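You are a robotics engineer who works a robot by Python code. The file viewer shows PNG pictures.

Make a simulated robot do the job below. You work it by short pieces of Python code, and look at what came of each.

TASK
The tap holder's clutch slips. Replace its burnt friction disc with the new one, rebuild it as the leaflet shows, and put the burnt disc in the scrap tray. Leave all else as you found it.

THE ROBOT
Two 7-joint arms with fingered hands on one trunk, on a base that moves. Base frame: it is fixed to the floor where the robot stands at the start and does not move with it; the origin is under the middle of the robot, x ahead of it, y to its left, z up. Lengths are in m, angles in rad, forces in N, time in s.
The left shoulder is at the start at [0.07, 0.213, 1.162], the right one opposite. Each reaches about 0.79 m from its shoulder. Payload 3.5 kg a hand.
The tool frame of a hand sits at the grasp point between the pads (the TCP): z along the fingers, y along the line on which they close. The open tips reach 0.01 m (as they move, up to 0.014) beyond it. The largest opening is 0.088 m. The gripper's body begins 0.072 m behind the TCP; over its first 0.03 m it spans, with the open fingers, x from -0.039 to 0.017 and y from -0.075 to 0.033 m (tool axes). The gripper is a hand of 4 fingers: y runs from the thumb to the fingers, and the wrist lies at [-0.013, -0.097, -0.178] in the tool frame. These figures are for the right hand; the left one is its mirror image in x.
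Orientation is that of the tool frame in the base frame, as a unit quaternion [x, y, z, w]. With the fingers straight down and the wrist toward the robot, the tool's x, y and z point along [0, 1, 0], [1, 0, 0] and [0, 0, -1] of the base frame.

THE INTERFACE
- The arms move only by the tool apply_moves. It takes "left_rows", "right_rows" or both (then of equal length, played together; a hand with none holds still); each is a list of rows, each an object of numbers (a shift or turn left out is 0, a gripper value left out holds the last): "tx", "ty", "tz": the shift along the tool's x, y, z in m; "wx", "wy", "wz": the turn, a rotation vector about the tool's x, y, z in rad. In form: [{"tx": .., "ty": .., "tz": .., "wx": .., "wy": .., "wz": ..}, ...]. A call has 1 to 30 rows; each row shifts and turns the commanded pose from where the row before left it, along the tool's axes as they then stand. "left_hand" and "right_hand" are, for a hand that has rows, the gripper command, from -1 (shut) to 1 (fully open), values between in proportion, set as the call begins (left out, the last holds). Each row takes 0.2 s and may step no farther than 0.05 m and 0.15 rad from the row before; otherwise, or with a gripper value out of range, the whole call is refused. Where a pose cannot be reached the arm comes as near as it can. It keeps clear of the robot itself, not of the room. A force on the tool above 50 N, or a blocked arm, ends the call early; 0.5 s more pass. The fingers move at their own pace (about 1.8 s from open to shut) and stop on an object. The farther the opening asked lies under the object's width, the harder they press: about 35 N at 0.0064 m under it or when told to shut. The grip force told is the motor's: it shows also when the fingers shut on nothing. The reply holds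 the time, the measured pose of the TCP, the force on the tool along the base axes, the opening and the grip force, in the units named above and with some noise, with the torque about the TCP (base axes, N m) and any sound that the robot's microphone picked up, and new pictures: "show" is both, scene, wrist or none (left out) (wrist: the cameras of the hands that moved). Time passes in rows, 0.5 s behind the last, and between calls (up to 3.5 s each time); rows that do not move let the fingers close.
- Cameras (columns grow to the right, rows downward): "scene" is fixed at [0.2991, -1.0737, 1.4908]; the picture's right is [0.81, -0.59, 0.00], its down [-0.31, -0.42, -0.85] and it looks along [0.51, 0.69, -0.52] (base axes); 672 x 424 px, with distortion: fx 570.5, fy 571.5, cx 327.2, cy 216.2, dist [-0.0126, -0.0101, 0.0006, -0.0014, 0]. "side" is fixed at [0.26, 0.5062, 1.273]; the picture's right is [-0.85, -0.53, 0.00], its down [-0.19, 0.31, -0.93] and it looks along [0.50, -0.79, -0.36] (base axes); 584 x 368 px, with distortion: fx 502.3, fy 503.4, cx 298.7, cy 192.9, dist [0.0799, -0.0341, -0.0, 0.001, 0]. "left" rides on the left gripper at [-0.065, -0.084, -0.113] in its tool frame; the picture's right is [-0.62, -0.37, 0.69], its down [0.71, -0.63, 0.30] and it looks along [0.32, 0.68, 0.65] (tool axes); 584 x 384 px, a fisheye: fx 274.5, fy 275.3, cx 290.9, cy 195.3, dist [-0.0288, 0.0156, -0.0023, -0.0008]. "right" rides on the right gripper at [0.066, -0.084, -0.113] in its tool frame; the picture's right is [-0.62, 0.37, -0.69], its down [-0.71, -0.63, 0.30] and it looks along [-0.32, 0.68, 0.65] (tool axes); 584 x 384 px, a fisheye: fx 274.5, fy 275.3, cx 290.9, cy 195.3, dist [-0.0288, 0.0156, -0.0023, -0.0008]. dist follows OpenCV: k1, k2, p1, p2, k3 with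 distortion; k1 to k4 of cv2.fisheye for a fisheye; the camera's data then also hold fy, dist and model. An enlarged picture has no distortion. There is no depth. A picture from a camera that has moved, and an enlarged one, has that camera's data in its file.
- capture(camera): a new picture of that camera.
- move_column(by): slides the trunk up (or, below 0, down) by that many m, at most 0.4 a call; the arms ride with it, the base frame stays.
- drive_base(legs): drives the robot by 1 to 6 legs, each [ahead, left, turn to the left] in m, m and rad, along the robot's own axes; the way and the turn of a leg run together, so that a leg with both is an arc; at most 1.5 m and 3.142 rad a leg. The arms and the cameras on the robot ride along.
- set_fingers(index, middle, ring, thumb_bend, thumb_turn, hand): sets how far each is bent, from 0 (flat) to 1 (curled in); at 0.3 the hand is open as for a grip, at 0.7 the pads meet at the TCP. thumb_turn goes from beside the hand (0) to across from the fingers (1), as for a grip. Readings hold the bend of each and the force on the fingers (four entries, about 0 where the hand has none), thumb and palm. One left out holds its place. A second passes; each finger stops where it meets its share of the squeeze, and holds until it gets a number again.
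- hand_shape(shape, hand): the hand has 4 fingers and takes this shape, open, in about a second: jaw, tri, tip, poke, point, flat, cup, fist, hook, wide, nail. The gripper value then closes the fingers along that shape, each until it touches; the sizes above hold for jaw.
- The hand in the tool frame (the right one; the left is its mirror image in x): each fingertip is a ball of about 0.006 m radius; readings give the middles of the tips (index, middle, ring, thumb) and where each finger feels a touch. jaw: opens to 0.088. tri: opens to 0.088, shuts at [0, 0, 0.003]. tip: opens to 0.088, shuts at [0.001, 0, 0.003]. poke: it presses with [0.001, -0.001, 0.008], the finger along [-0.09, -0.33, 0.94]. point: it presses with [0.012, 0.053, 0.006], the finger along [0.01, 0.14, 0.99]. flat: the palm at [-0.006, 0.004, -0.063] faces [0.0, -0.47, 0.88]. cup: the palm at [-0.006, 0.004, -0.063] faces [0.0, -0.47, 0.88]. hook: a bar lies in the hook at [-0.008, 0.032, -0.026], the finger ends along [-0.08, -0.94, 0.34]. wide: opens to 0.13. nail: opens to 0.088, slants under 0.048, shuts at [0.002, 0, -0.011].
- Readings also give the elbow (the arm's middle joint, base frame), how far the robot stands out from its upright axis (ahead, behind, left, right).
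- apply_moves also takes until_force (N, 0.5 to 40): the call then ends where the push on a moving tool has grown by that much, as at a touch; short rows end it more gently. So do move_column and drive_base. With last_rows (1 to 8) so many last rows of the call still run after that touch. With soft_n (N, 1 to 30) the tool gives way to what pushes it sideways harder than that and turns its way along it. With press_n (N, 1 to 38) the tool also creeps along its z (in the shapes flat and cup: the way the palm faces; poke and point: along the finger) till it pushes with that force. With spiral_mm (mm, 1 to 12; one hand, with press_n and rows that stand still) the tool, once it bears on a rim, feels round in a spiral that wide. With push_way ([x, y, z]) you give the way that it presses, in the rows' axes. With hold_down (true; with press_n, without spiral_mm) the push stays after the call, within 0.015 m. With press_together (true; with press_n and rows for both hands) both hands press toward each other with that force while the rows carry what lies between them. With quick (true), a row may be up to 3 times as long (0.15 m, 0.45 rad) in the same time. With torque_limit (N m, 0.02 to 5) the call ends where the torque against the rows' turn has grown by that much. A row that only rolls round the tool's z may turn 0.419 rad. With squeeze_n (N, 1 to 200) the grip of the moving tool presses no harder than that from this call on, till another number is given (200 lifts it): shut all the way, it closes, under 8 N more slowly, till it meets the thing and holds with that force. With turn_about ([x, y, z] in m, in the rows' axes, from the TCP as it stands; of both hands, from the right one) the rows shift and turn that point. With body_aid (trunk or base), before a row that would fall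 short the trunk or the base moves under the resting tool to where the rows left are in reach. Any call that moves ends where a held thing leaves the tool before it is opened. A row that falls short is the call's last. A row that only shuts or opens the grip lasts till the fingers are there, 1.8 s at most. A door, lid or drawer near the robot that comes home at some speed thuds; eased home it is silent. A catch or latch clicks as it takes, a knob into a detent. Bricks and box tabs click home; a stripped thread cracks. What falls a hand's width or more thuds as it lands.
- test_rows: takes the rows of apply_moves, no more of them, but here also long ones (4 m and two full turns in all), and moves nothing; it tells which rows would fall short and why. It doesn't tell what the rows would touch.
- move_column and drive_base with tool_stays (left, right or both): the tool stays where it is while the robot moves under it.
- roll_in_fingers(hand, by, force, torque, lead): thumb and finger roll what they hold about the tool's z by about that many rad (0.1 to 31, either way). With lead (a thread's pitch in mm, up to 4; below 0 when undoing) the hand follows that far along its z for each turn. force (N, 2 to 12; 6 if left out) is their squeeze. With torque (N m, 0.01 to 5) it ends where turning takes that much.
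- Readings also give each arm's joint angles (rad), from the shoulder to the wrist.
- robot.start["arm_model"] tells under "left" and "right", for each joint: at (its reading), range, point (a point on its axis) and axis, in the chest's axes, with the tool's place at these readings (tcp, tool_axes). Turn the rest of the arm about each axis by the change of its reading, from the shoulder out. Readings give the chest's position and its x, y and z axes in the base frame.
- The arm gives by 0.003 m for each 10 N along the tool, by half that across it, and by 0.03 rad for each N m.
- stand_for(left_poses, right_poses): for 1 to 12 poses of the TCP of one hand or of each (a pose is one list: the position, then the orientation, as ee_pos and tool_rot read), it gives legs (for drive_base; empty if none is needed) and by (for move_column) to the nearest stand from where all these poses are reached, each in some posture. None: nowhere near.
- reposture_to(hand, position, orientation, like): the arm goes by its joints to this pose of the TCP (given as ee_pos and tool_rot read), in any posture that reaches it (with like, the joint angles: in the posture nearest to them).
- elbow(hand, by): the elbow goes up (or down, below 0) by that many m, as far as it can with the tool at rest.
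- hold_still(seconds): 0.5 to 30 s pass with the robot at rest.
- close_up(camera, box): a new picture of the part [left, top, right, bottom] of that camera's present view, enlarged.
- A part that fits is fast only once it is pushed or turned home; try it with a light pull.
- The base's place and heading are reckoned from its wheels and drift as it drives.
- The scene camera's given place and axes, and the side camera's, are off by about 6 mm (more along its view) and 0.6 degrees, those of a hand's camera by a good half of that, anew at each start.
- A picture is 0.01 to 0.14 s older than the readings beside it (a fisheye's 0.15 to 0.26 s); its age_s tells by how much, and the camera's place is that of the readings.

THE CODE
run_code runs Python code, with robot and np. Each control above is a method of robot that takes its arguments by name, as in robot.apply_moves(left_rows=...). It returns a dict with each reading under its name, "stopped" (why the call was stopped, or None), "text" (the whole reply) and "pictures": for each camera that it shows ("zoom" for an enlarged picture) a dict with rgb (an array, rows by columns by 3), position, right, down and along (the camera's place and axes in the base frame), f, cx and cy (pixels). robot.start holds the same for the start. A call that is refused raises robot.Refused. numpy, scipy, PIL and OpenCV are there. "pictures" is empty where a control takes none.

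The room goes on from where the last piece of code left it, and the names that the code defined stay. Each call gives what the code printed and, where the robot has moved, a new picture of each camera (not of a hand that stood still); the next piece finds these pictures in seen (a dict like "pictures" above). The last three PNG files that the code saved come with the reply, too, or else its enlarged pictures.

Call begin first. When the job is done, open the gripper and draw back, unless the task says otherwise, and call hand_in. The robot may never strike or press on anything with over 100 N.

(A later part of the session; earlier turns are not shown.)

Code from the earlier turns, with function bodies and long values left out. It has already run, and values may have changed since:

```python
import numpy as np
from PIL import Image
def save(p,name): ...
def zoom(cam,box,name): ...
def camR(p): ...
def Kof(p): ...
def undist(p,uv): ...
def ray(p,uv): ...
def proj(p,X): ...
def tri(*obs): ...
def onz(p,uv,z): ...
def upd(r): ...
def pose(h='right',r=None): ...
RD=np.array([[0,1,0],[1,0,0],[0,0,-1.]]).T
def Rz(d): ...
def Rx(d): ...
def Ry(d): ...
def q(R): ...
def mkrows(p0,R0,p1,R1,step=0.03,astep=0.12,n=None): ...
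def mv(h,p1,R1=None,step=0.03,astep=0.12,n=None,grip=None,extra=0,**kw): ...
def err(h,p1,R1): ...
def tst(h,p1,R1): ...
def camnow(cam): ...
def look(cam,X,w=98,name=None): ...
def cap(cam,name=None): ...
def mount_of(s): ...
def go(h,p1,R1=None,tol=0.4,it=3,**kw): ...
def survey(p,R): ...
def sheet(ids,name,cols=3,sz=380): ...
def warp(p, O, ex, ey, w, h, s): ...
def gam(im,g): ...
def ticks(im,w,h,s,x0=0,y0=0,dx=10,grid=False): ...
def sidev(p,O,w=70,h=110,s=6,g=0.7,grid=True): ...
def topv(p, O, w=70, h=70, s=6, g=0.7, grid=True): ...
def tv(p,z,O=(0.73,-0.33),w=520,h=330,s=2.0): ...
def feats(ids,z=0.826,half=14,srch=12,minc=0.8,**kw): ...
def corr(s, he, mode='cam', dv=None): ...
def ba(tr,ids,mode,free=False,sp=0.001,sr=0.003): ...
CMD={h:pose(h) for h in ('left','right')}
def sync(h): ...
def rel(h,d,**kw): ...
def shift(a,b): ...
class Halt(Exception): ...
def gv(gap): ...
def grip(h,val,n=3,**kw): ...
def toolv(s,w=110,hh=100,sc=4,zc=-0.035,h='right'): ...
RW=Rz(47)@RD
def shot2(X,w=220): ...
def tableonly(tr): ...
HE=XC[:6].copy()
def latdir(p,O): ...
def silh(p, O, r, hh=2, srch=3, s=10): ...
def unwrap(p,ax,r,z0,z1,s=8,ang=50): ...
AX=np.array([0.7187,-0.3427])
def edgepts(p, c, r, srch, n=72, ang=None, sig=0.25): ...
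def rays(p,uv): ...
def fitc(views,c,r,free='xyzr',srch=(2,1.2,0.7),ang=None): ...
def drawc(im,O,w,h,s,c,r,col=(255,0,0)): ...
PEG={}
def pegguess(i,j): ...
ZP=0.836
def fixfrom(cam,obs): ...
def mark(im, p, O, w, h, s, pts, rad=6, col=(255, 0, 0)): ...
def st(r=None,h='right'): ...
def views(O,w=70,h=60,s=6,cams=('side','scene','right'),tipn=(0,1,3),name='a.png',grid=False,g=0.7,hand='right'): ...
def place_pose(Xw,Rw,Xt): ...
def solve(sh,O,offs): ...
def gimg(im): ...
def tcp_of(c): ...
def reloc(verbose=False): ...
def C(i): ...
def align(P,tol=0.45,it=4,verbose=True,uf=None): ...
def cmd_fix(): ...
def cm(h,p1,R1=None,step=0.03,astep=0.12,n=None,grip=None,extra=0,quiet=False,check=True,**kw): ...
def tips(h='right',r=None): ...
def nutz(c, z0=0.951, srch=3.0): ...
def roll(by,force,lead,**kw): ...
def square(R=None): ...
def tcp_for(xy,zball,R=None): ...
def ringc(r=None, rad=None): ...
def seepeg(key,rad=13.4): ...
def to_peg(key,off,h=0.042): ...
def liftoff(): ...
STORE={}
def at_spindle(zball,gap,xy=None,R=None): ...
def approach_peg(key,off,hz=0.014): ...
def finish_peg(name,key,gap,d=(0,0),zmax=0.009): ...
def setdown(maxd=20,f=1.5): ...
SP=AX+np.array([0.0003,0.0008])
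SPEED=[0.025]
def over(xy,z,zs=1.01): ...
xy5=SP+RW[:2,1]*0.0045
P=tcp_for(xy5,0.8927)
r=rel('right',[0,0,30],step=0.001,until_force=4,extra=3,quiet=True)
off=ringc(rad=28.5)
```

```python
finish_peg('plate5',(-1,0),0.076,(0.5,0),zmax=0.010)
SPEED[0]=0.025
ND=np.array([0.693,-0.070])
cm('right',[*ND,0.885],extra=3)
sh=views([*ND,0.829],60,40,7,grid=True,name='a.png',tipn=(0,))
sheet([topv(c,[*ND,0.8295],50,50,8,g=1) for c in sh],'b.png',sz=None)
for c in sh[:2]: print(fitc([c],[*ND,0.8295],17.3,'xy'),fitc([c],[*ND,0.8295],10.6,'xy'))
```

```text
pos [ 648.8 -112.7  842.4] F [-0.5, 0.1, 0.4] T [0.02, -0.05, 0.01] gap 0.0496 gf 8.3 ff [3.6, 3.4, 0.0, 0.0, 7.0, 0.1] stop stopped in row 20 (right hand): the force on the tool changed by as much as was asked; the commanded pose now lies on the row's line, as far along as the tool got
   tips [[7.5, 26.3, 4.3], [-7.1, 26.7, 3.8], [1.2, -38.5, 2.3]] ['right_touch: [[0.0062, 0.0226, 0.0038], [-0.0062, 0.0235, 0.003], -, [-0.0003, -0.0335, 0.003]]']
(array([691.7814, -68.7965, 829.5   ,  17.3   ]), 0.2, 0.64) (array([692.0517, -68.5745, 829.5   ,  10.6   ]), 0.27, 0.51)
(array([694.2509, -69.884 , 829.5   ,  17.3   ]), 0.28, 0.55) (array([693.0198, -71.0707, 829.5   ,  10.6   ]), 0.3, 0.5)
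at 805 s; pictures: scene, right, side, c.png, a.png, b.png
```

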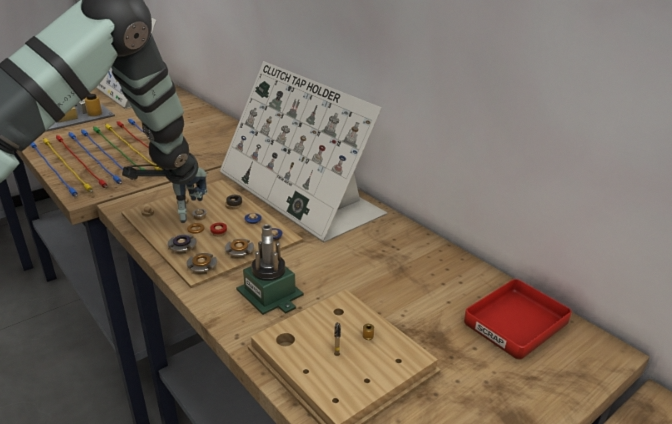

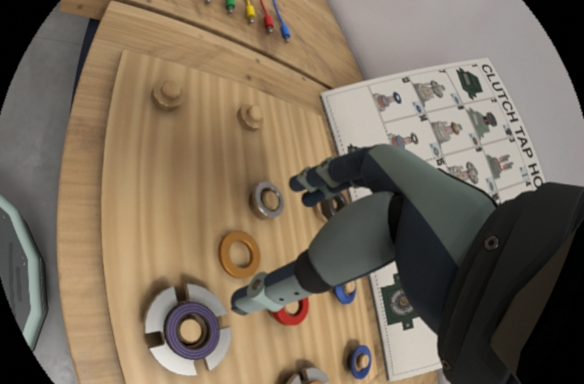

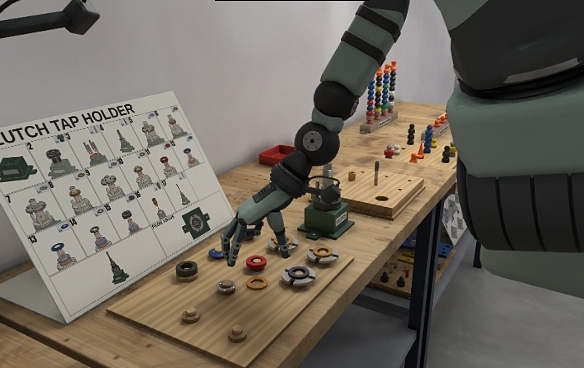

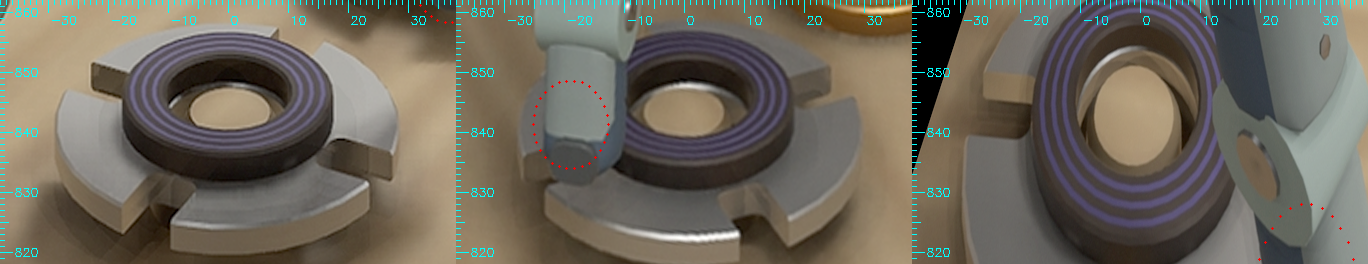

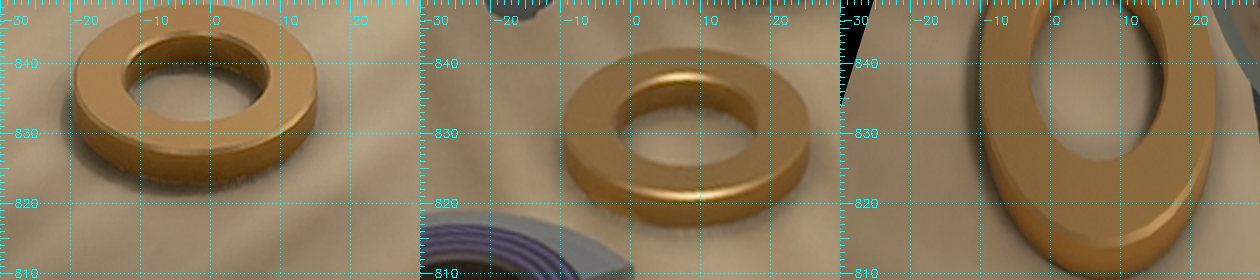

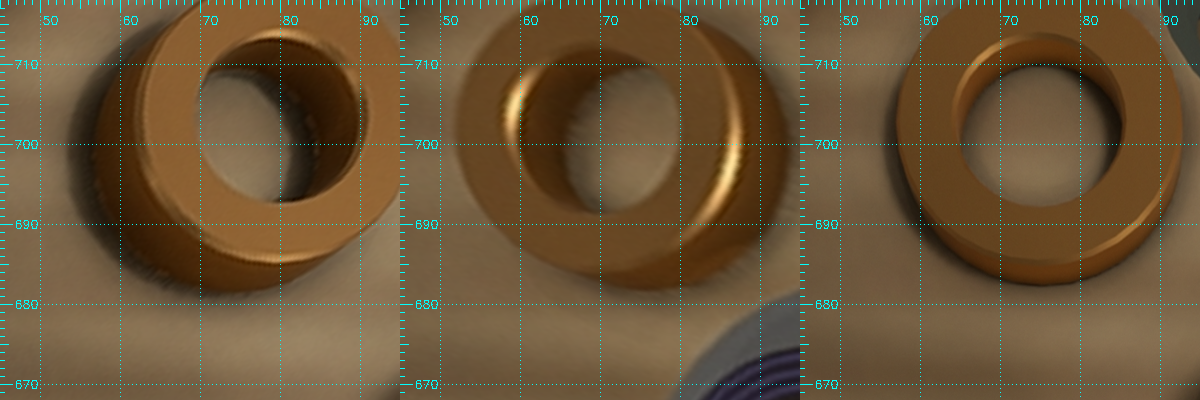

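```python
ND=np.array([0.6995,-0.075])
def fit2(X,r,srch=(2,1.2,0.7),ang=None,free='xyz',show=None):
    vs=[C(look(cam,X,98 if cam=='side' else 112)) for cam in('side','scene')]
    x,e,fr=fitc(vs,X,r,free,srch,ang); print('fit',x.round(1),e,fr)
    if show: sheet([drawc(topv(c,x[:3]/1000,2*r+24,2*r+24,7,g=0.8,grid=False),x[:3]/1000,2*r+24,2*r+24,7,x[:2]/1000,r) for c in vs],show,sz=None)
    return x[:3]/1000
BD=fit2([*PEG[(-1,0)],0.846],17.3,ang=[(-180,-95),(95,180)],free='xy',show='b.png')
upd(robot.hand_shape(shape='nail',hand='right'))
grip('right',gv(0.045),n=4,squeeze_n=5)
cm('right',[*BD[:2],0.885],RW); cm('right',[*BD[:2],0.848],step=0.008,extra=3); st()
sh=views([*BD[:2],0.85],100,44,4.6,grid=True,tipn=(0,3))
```

```text
fit [ 648.1 -122.1  846.    17.3] 0.05 0.84
pos [ 649.4 -123.9  847.8] F [0.3, 0.3, 0.6] T [0.0, 0.03, 0.0] gap 0.0449 gf 0.0 ff [0.0, 0.0, 0.0, 0.0, 0.1, 0.0] stop None
   tips [[1.1, 27.1, -10.7], [-6.7, -3.4, -40.3], [1.3, -28.8, -11.4]] ['left_mean force: [0.04, -0.22, 0.09]', 'right_mean force: [0.41, 0.1, 0.32]']
at 811 s; pictures: scene, right, side, b.png, a.png
```

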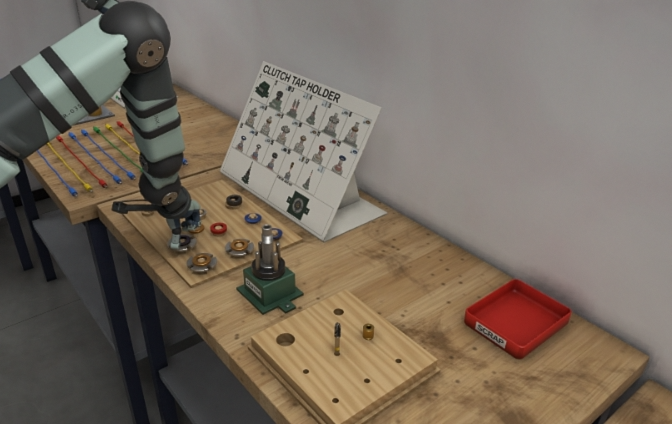

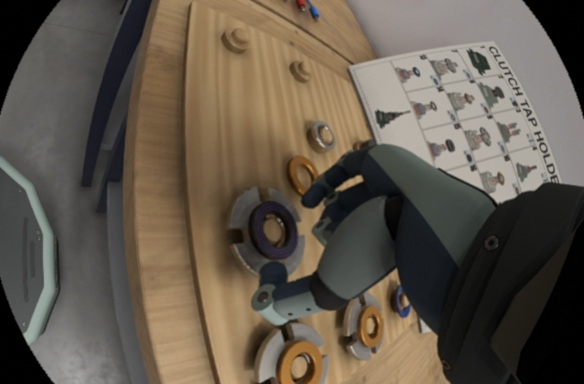

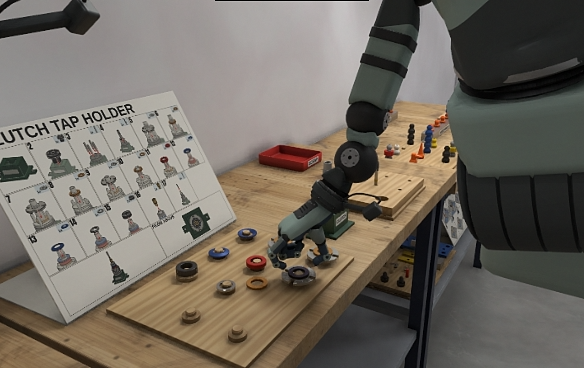

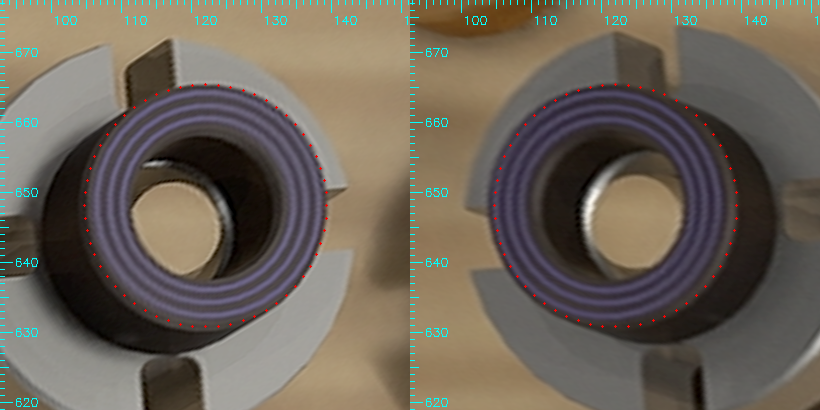

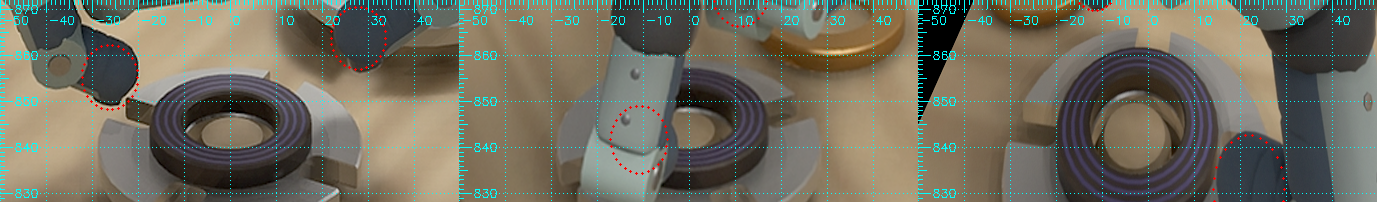

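```python
def wrist_ring(X,r,ang=None,show='b.png',w=120):
    s=look('right',X,w); c=corr(s,HE,'cam'); p,R=tcp_of(c)
    dz=(pose()[0][2]-p[2])/2; c['position']=c['position']+[0,0,dz]; p=p+[0,0,dz]
    best=None
    for dx in(-2.5,0,2.5):
        for dy in(-2.5,0,2.5):
            x,e,fr=fitc([c],np.array(X)+[dx/1000,dy/1000,0],r,'xy',(1.5,1.0,0.7),ang=ang)
            if best is None or fr>best[2]+0.02: best=(x,e,fr)
    x,e,fr=best
    if show: Image.fromarray(drawc(topv(c,X,2*r+30,2*r+30,7,g=0.8,grid=False),X,2*r+30,2*r+30,7,x[:2]/1000,r)).save(show)
    return x[:3]/1000,p,R,fr
def servo_ring(X,r,toolpt,ang=None,it=2):
    for k in range(it):
        x,p,R,fr=wrist_ring(X,r,ang); d=(x-(p+R@np.array(toolpt)))*1000; print('ring',(x*1000).round(1),'fr',fr,'d',d.round(1))
        if fr<0.55: raise Halt('ring fit')
        if np.abs(d[:2]).max()<0.5: break
        rel('right',[d[0],d[1],0],n=1,extra=3)
    return p
grip('right',gv(0.041),n=3)
servo_ring(BD,10.6,[0.001,-0.0005,0],ang=[(-180,-60),(60,180)],it=3)
r=rel('right',[0,0,-15],step=0.0007,until_force=1.5,quiet=True,extra=2); st()
sh=views([*BD[:2],0.846],100,44,4.6,grid=True,tipn=(0,3))
```

```text
ring [ 647.6 -120.2  846. ] fr 0.82 d [-1.9  4.1 -1.8]
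ring [ 645.9 -119.4  846. ] fr 0.78 d [-0.7 -0.  -0.5]
ring [ 645.9 -120.1  846. ] fr 0.76 d [-0.7 -0.7 -0.6]
pos [ 645.4 -120.4  836.7] F [0.0, -0.2, -0.2] T [-0.02, -0.02, -0.01] gap 0.0416 gf 0.0 ff [0.1, 0.1, 0.0, 0.0, 0.0, 0.0] stop stopped in row 18 (right hand): the force on the tool changed by as much as was asked; the commanded pose now lies on the row's line, as far along as the tool got
   tips [[1.1, 27.7, -10.2], [-7.4, -2.7, -38.5], [-0.7, -27.5, -10.6]] []
at 819 s; pictures: scene, right, side, b.png, a.png
```

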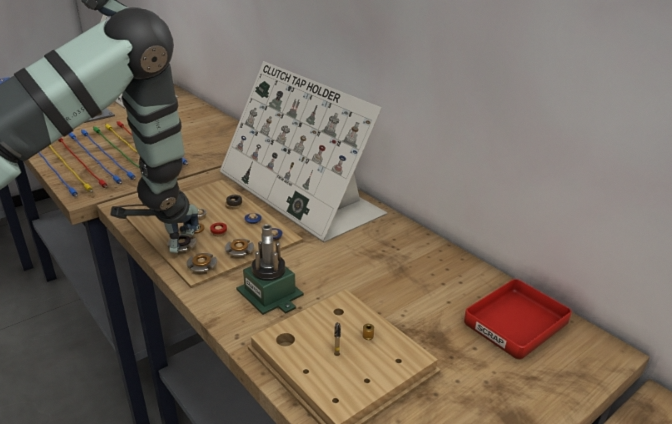

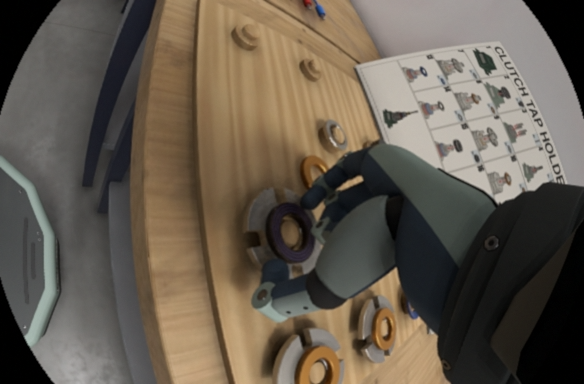

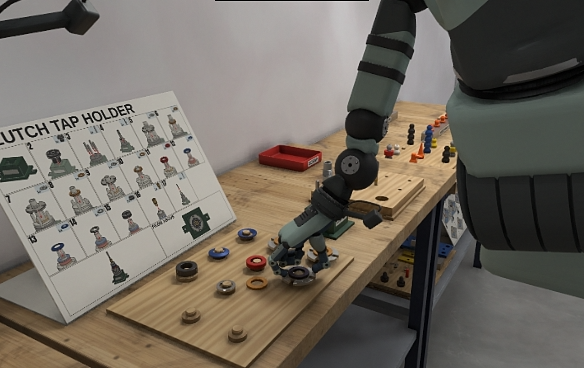

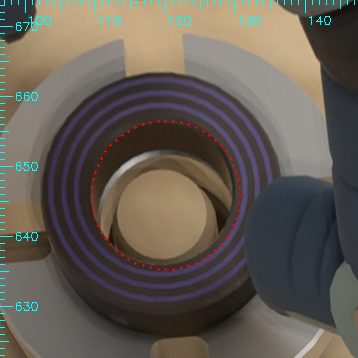

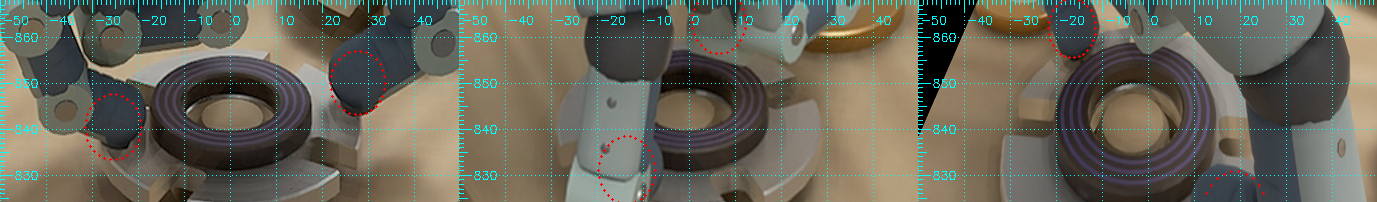

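```python
r=upd(robot.apply_moves(right_rows=[{'tx':0.0}]*4,press_n=2.5)); st()
r=upd(robot.apply_moves(right_rows=[{'tx':0.0}]*6,right_hand=-1,squeeze_n=5,press_n=2.5)); st()
CMD['right']=(pose()[0],RW)
sh=views([*BD[:2],0.846],80,40,5.7,tipn=(0,3),name='b.png')
r=rel('right',[0,0,8],step=0.004,extra=3); st()
r=upd(robot.hold_still(seconds=3)); st()
sh=views([*BD[:2],0.85],80,40,5.7,tipn=(0,3))
```

```text
pos [ 645.6 -120.2  836.5] F [-0.1, 0.8, 4.0] T [0.03, -0.06, -0.03] gap 0.0411 gf 0.1 ff [2.4, 0.1, 0.1, 0.1, 0.9, 0.0] stop None
   tips [[1.1, 27.7, -10.2], [-7.4, -2.7, -38.5], [-0.7, -27.5, -10.6]] ['left_mean force: [0.09, 0.05, 0.08]', 'right_mean force: [0.02, -0.35, 2.36]', 'right_touch: [[0.0041, 0.0235, -0.0036], -, -, [-0.0032, -0.0227, -0.0041]]']
pos [ 645.1 -120.5  836.2] F [0.0, -1.0, 3.8] T [-0.03, 0.01, -0.03] gap 0.0293 gf 5.2 ff [4.8, 0.1, 0.0, 0.0, 6.0, 0.0] stop None
   tips [[2.0, 20.2, -10.3], [-7.3, -2.5, -46.2], [0.9, -22.5, -11.0]] ['left_mean force: [0.16, 0.01, 0.06]', 'right_mean force: [0.33, -0.06, 2.69]', 'right_touch: [[0.0023, 0.0156, -0.0088], -, -, [-0.0007, -0.0179, -0.0079]]']
pos [ 646.  -121.4  843.4] F [-0.2, 0.8, -0.2] T [-0.02, 0.01, 0.01] gap 0.0274 gf 5.3 ff [5.5, 0.0, 0.0, 0.0, 5.2, 0.0] stop None
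   tips [[0.7, 20.1, -9.4], [-6.8, -1.6, -48.4], [0.9, -22.5, -11.0]] ['left_mean force: [0.3, -0.35, -0.06]', 'right_mean force: [-0.12, -0.12, -0.3]', 'right_touch: [[-0.0021, 0.0164, -0.0051], -, -, [-0.0021, -0.017, -0.0048]]']
pos [ 646.  -121.4  843.3] F [-0.3, -0.4, -0.4] T [0.0, 0.03, -0.01] gap 0.0274 gf 5.1 ff [5.6, 0.1, 0.0, 0.0, 5.4, 0.0] stop None
   tips [[0.7, 20.1, -9.4], [-6.8, -1.6, -48.4], [0.9, -22.5, -11.0]] ['left_mean force: [0.05, 0.04, -0.02]', 'right_mean force: [-0.07, 0.05, -0.05]', 'right_touch: [[-0.002, 0.0173, -0.0055], -, -, [-0.0023, -0.0169, -0.0046]]']
at 826 s; pictures: scene, right, side, b.png, a.png
```

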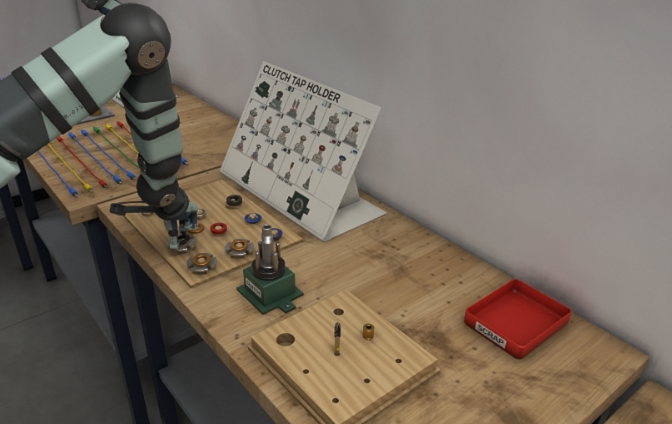

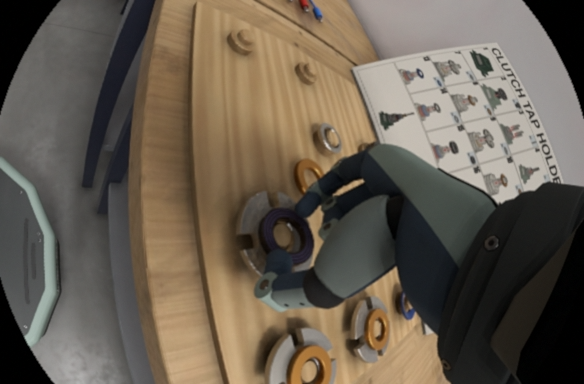

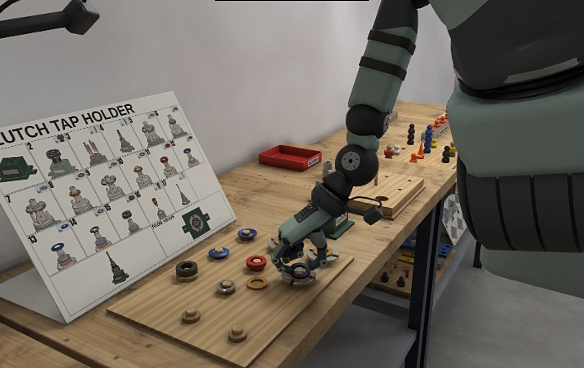

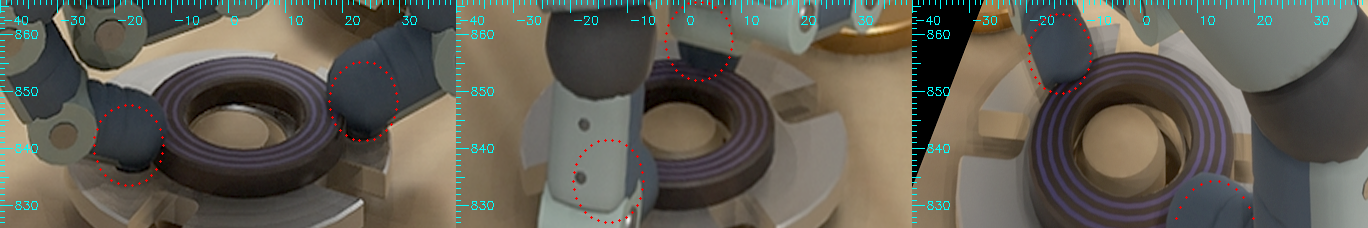

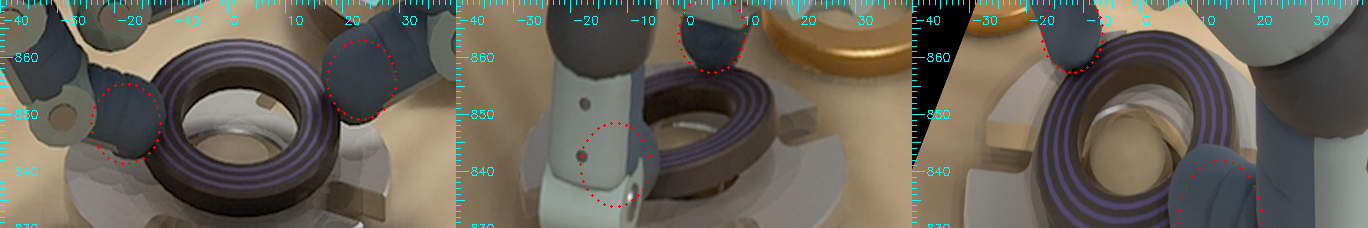

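```python
r=rel('right',[0,0,7],step=0.002,extra=3); st()
sh=views([*BD[:2],0.852],80,44,5.7,tipn=(0,3),name='b.png')
r=upd(robot.hold_still(seconds=6)); st()
sh=views([*BD[:2],0.852],80,44,5.7,tipn=(0,3))
```

```text
pos [ 646.2 -119.7  850.9] F [-0.4, 0.0, -0.5] T [0.05, 0.0, 0.02] gap 0.028 gf 4.6 ff [6.1, 0.1, 0.1, 0.1, 6.0, 0.1] stop None
   tips [[0.9, 18.3, -10.9], [-6.8, -1.6, -48.4], [0.9, -22.5, -11.0]] ['left_mean force: [0.01, 0.16, 0.02]', 'right_mean force: [0.07, -0.07, -0.29]', 'right_touch: [[-0.0027, 0.0162, -0.0058], -, -, [-0.002, -0.0186, -0.0047]]']
pos [ 646.2 -119.7  850.8] F [0.4, 0.3, -0.8] T [0.02, -0.01, -0.02] gap 0.0277 gf 4.9 ff [6.6, 0.0, 0.0, 0.0, 6.4, 0.0] stop None
   tips [[0.9, 18.3, -10.9], [-6.8, -1.6, -48.4], [0.9, -22.5, -11.0]] ['left_mean force: [-0.07, 0.08, 0.08]', 'right_mean force: [-0.12, 0.04, -0.18]', 'right_touch: [[-0.0021, 0.0157, -0.0055], -, -, [-0.0008, -0.0181, -0.005]]']
at 833 s; pictures: scene, right, side, b.png, a.png
```

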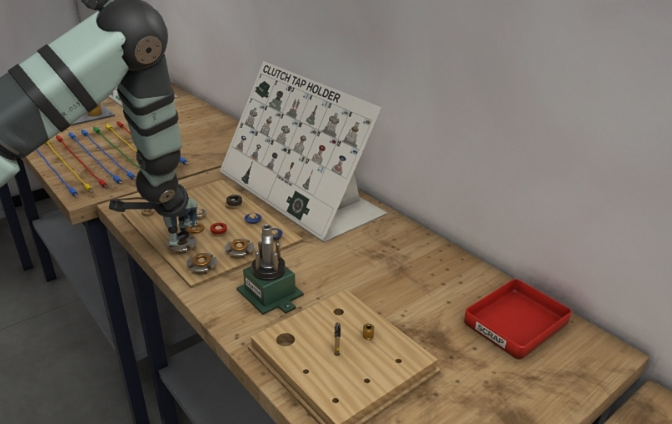

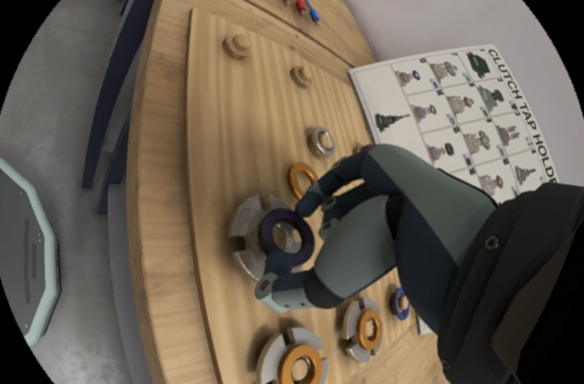

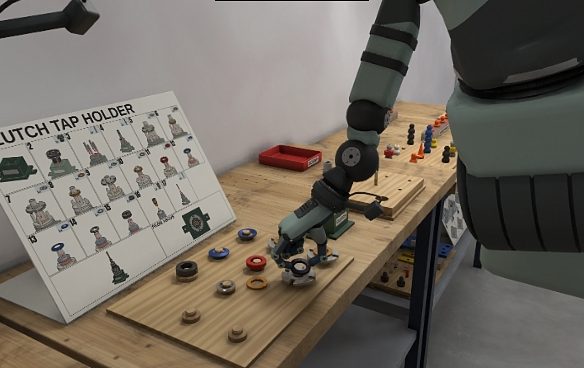

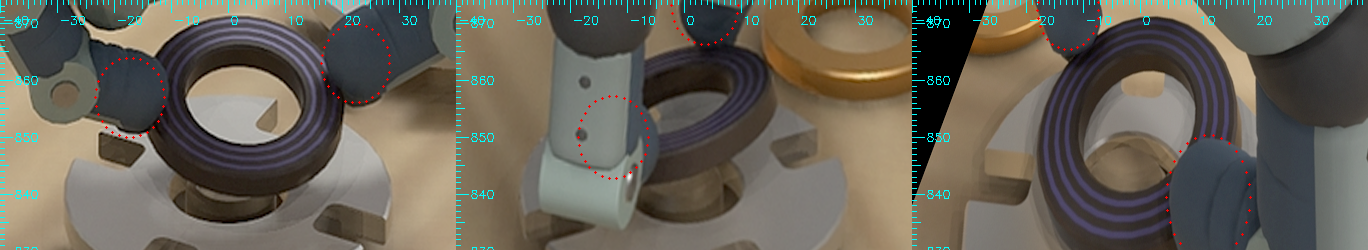

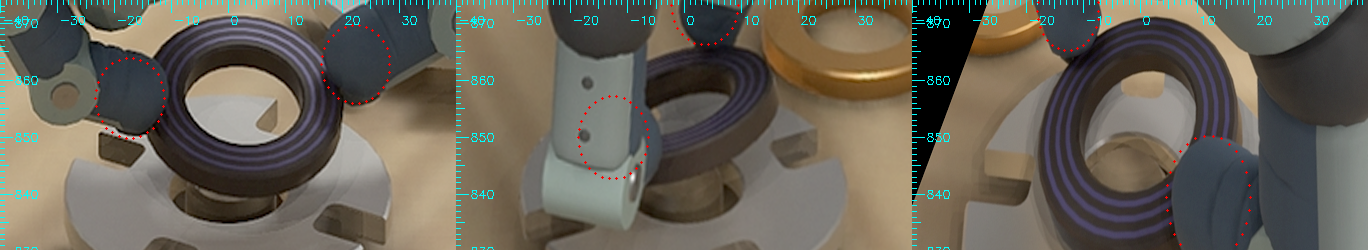

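```python
RN=RW@Ry(18)
DC=np.array([0.0005,-0.0008,-0.0048])
def hold_at(X,R,off,**kw): return cm('right',np.array(X)-R@off,R,**kw)
X0=CMD['right'][0]+RW@DC
hold_at(X0+[0,0,0.008],RW,DC,step=0.004)
hold_at(X0+[0,0,0.008],RN,DC,astep=0.05)
key=(-1,2)
hold_at([*PEG[key],0.866],RN,DC,step=0.012,extra=2)
hold_at([*PEG[key],0.853],RN,DC,step=0.004,extra=3); st()
sh=views([*PEG[key],0.846],80,44,5.7,tipn=(0,3),grid=True)
```

```text
pos [643.2  48.8 847.4] F [0.2, 0.3, -0.6] T [0.01, -0.01, 0.02] gap 0.0267 gf 4.8 ff [5.3, 0.0, 0.0, 0.0, 5.3, 0.0] stop None
   tips [[1.3, 18.5, -9.8], [-6.8, -1.6, -48.4], [1.4, -21.6, -11.2]] ['left_mean force: [0.25, -0.02, -0.08]', 'right_mean force: [-0.12, -0.12, -0.31]', 'right_touch: [[-0.0026, 0.0162, -0.0053], -, -, [-0.0023, -0.0171, -0.0044]]']
at 841 s; pictures: scene, right, side, a.png
```

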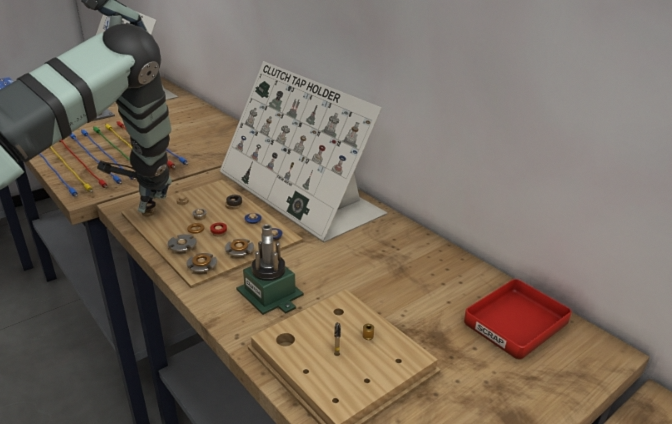

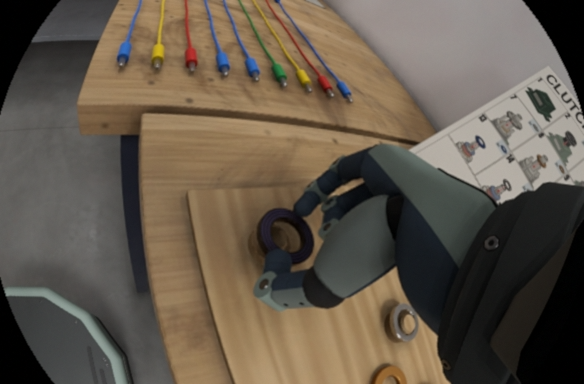

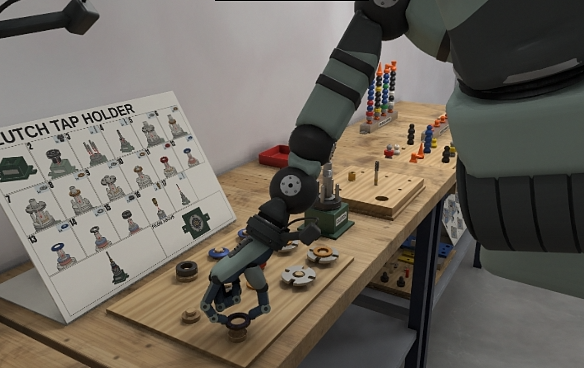

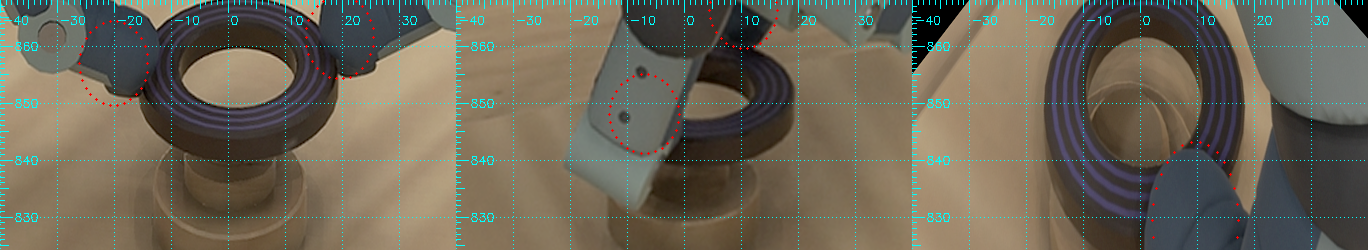

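```python
d=solve(sh,[*PEG[key],ZP],[1.5,2.0,2.8])
rel('right',[-d[0],-d[1],-3],step=0.002)
r=rel('right',[0,0,-12],step=0.0006,until_force=1.2,quiet=True,extra=1); st()
sh=views([*PEG[key],0.842],80,44,5.7,tipn=(0,3),grid=True)
```

```text
offset [ 0.87 -3.02] res [-0.2  -0.29  0.25]
pos [642.5  50.6 836. ] F [-0.7, 0.2, -0.7] T [0.0, 0.02, 0.01] gap 0.0267 gf 4.5 ff [5.4, 0.0, 0.0, 0.0, 5.2, 0.0] stop stopped in row 21 (right hand): the force on the tool changed by as much as was asked; the commanded pose now lies on the row's line, as far along as the tool got
   tips [[1.3, 18.5, -9.8], [-6.8, -1.6, -48.4], [1.3, -22.8, -10.8]] ['right_touch: [[-0.0021, 0.0163, -0.0051], -, -, [-0.002, -0.0177, -0.0058]]']
at 847 s; pictures: scene, right, side, a.png
```

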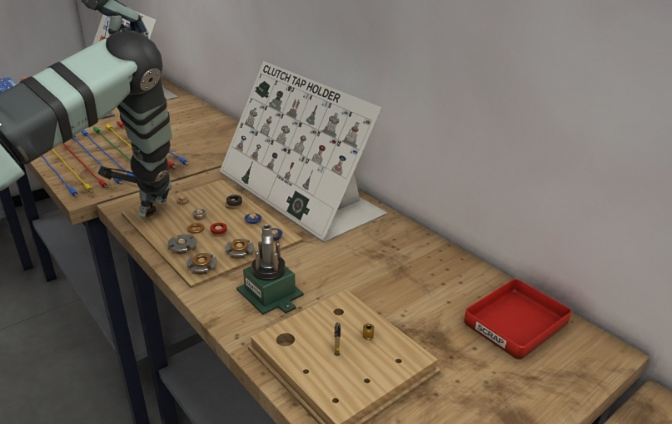

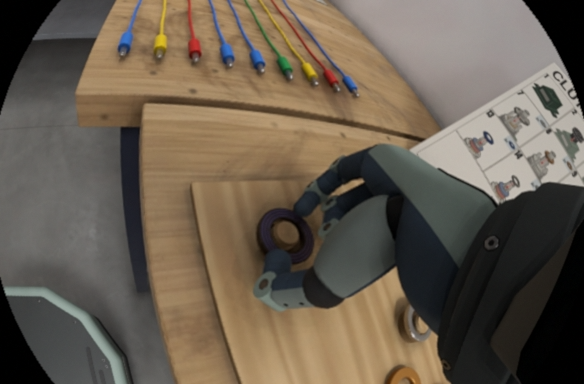

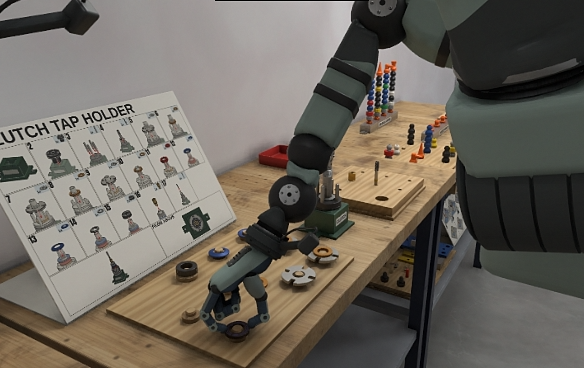

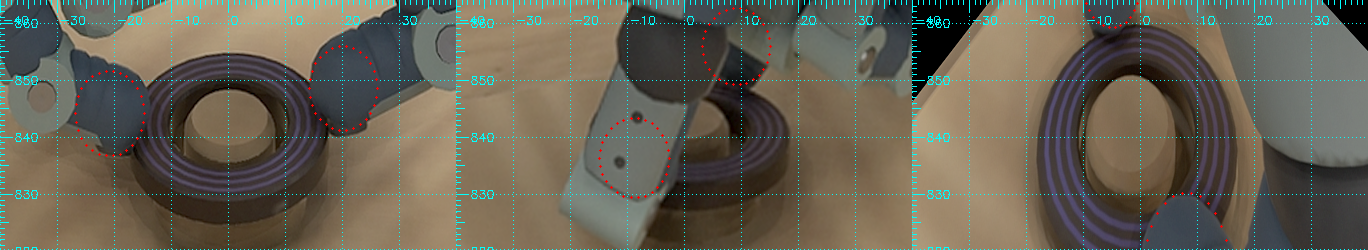

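```python
grip('right',gv(0.044),n=5); rel('right',[0,0,30],step=0.005)
STORE['burnt']=(key,None)
R0=Rz(2)@RD
cm('right',[*ND,0.90],R0,step=0.02,astep=0.1); grip('right',gv(0.043),n=3)
ND3=fit2([*ND,0.8333],17.3,ang=[(-180,-95),(95,180)],free='xyz',show='c.png')
cm('right',[*ND3[:2],0.845],step=0.008,extra=3)
servo_ring(ND3,10.6,[0.0005,-0.0005,0],ang=[(-180,-60),(60,180)],it=3); st()
sh=views([*ND3[:2],0.84],110,44,4.2,grid=True,tipn=(0,3))
```

```text
fit [699.6 -75.1 833.3  17.3] 0.09 0.94
ring [698.4 -72.9 833.3] fr 0.76 d [ -0.3   2.  -11.1]
ring [698.8 -73.8 833.3] fr 0.78 d [  0.3  -0.5 -11.7]
pos [699.3 -71.8 846.3] F [0.3, -0.3, 0.7] T [0.0, 0.0, 0.0] gap 0.0435 gf 0.0 ff [0.0, 0.1, 0.0, 0.0, 0.0, 0.1] stop None
   tips [[0.0, 27.5, -10.7], [-7.0, -3.2, -39.6], [0.3, -27.6, -11.2]] ['left_mean force: [-0.29, -0.07, 0.12]', 'right_mean force: [-0.12, -0.3, -0.03]']
at 856 s; pictures: scene, right, side, c.png, b.png, a.png
```

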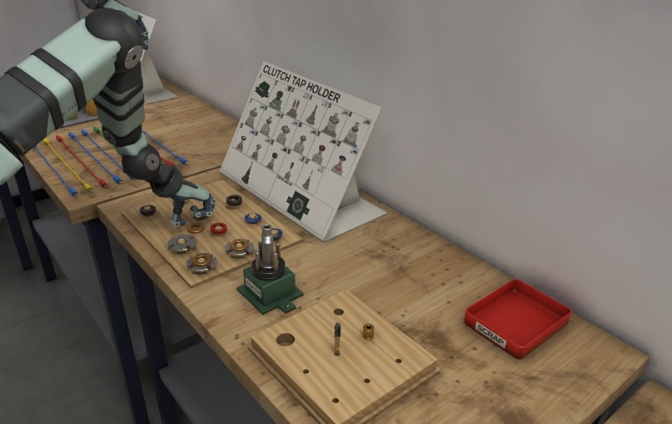

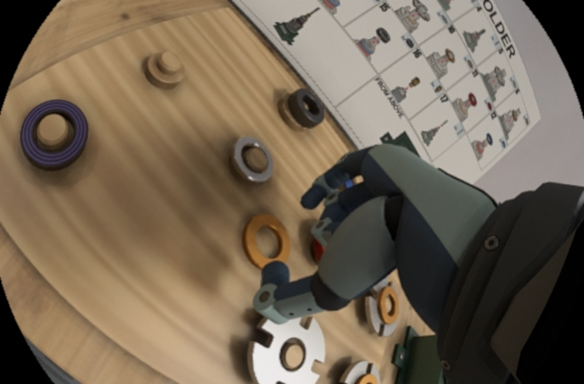

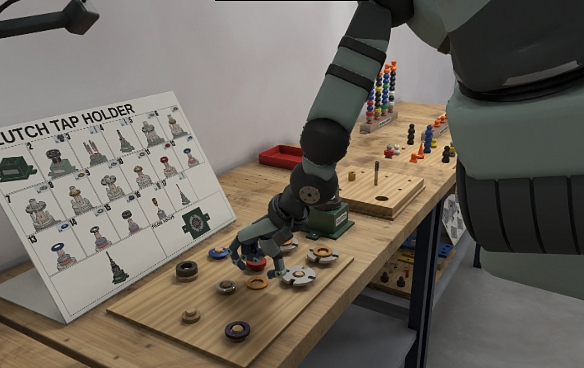

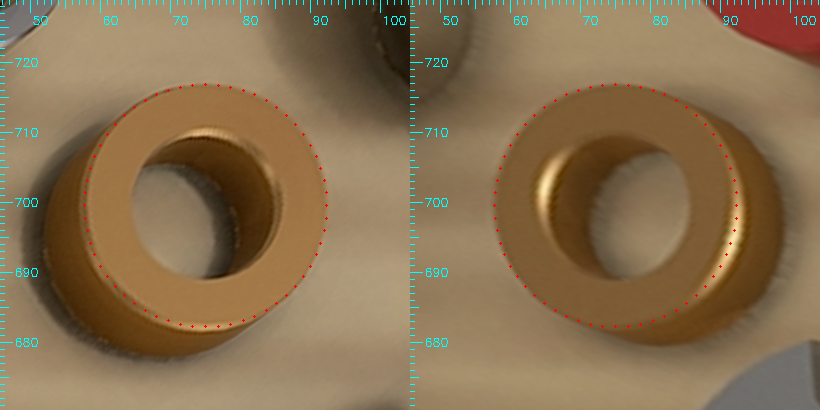

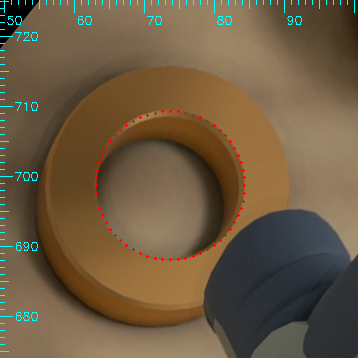

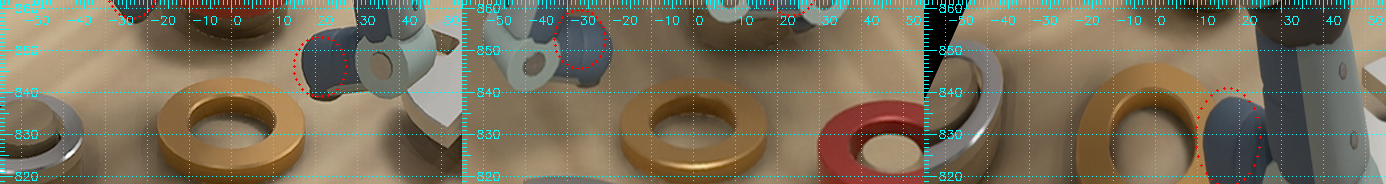

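```python
r=rel('right',[0,0,-12],step=0.003,until_force=1.5,quiet=True)
r=rel('right',[0,0,-14],step=0.0007,until_force=1.5,quiet=True,extra=2); st()
r=upd(robot.apply_moves(right_rows=[{'tx':0.0}]*4,press_n=2.5)); st()
CMD['right']=(pose()[0],R0)
sh=views([*ND3[:2],0.836],110,44,4.2,grid=False,tipn=(0,3))
x,p,R,fr=wrist_ring(ND3,10.6,[(-180,-60),(60,180)]); print(R.T@(x-p)*1000,fr)
```

```text
pos [698.6 -72.4 824.2] F [-1.2, 0.6, -0.5] T [0.0, -0.01, -0.01] gap 0.0435 gf 0.1 ff [0.1, 0.0, 0.1, 0.1, 0.0, 0.1] stop stopped in row 14 (right hand): the force on the tool changed by as much as was asked; the commanded pose now lies on the row's line, as far along as the tool got
   tips [[0.4, 27.2, -11.7], [-7.0, -3.2, -39.6], [0.3, -27.6, -11.2]] []
pos [699.3 -72.3 823.3] F [-0.8, -0.4, 5.0] T [-0.01, 0.09, 0.04] gap 0.0437 gf 0.0 ff [0.3, 0.1, 0.0, 0.0, 4.6, 0.0] stop None
   tips [[1.1, 27.0, -10.9], [-7.0, -3.2, -39.6], [0.3, -27.6, -11.2]] ['left_mean force: [-0.14, 0.45, 0.21]', 'right_mean force: [-0.49, -0.37, 1.96]', 'right_touch: [-, -, -, [-0.0029, -0.0238, -0.0046]]']
[  0.8391  -1.158  -10.1526] 0.76
at 862 s; pictures: scene, right, side, a.png, b.png
```

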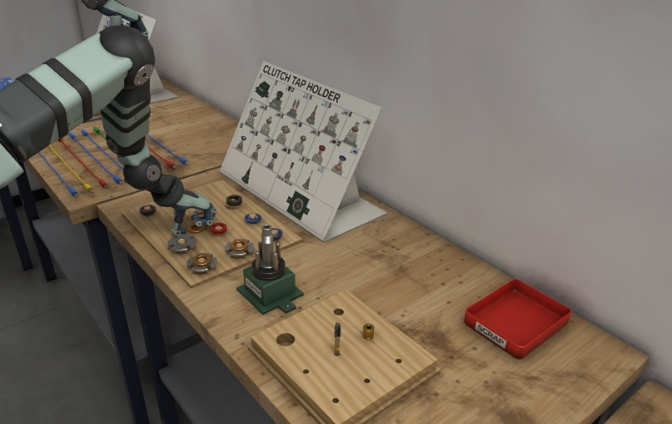

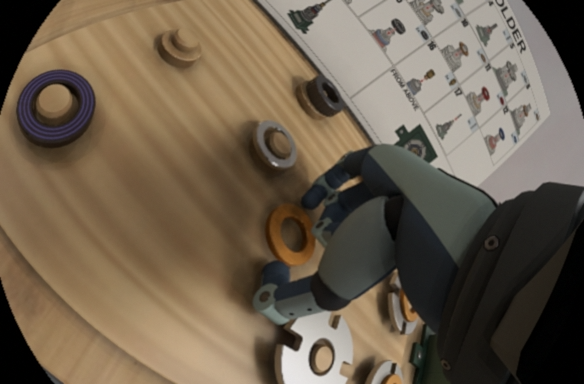

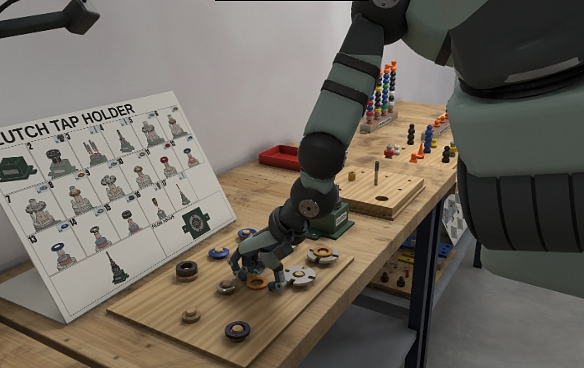

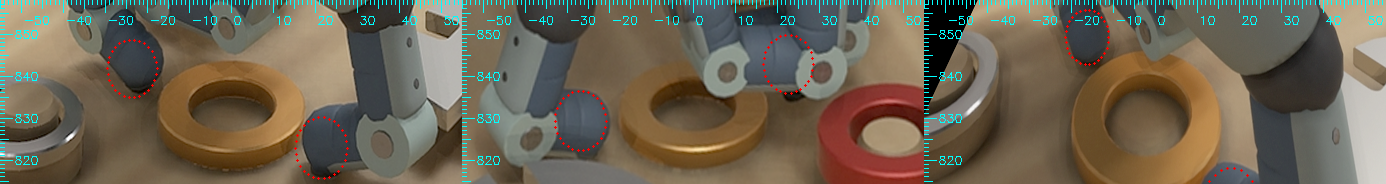

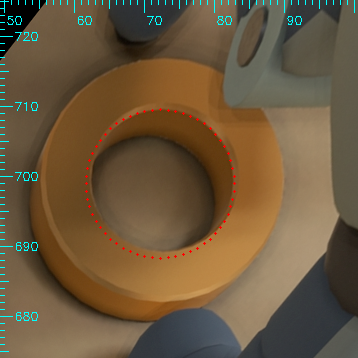

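```python
r=upd(robot.apply_moves(right_rows=[{'tx':0.0}]*6,right_hand=-1,squeeze_n=5,press_n=2.5)); st()
CMD['right']=(pose()[0],R0)
r=rel('right',[0,0,8],step=0.004,extra=3); st()
r=rel('right',[0,0,7],step=0.002,extra=3); st()
sh=views([*ND3[:2],0.84],80,44,5.7,tipn=(0,3))
```

```text
pos [698.8 -72.2 823.4] F [-1.2, -0.7, 4.4] T [-0.02, -0.05, 0.0] gap 0.03 gf 4.6 ff [7.1, 0.0, 0.1, 0.1, 6.1, 0.1] stop None
   tips [[0.9, 20.0, -11.0], [-6.7, -3.3, -46.4], [0.1, -22.5, -11.3]] ['left_mean force: [-0.08, -0.22, -0.12]', 'right_mean force: [0.13, -0.09, 2.67]', 'right_touch: [[0.0002, 0.0166, -0.0059], -, -, [-0.0002, -0.0187, -0.008]]']
pos [699.2 -71.6 830.1] F [-0.3, -0.2, -0.3] T [0.0, 0.0, 0.02] gap 0.029 gf 5.2 ff [3.6, 0.0, 0.0, 0.0, 4.0, 0.0] stop None
   tips [[0.7, 20.8, -9.9], [-7.2, -3.5, -46.9], [0.1, -22.5, -11.3]] ['left_mean force: [-0.23, -0.27, -0.19]', 'right_mean force: [0.26, -0.12, -0.52]', 'right_touch: [[-0.002, 0.0167, -0.0061], -, -, [-0.0007, -0.0183, -0.0063]]']
pos [701.1 -70.5 837.1] F [-0.1, 0.8, -0.7] T [0.03, -0.01, 0.0] gap 0.029 gf 5.1 ff [3.6, 0.0, 0.0, 0.0, 3.9, 0.1] stop None
   tips [[0.7, 20.8, -9.9], [-7.2, -3.5, -46.9], [0.1, -22.5, -11.3]] ['left_mean force: [-0.11, -0.1, -0.06]', 'right_mean force: [-0.24, 0.47, -0.31]', 'right_touch: [[-0.0018, 0.0162, -0.0057], -, -, [-0.001, -0.0184, -0.006]]']
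at 867 s; pictures: scene, right, side, a.png
```

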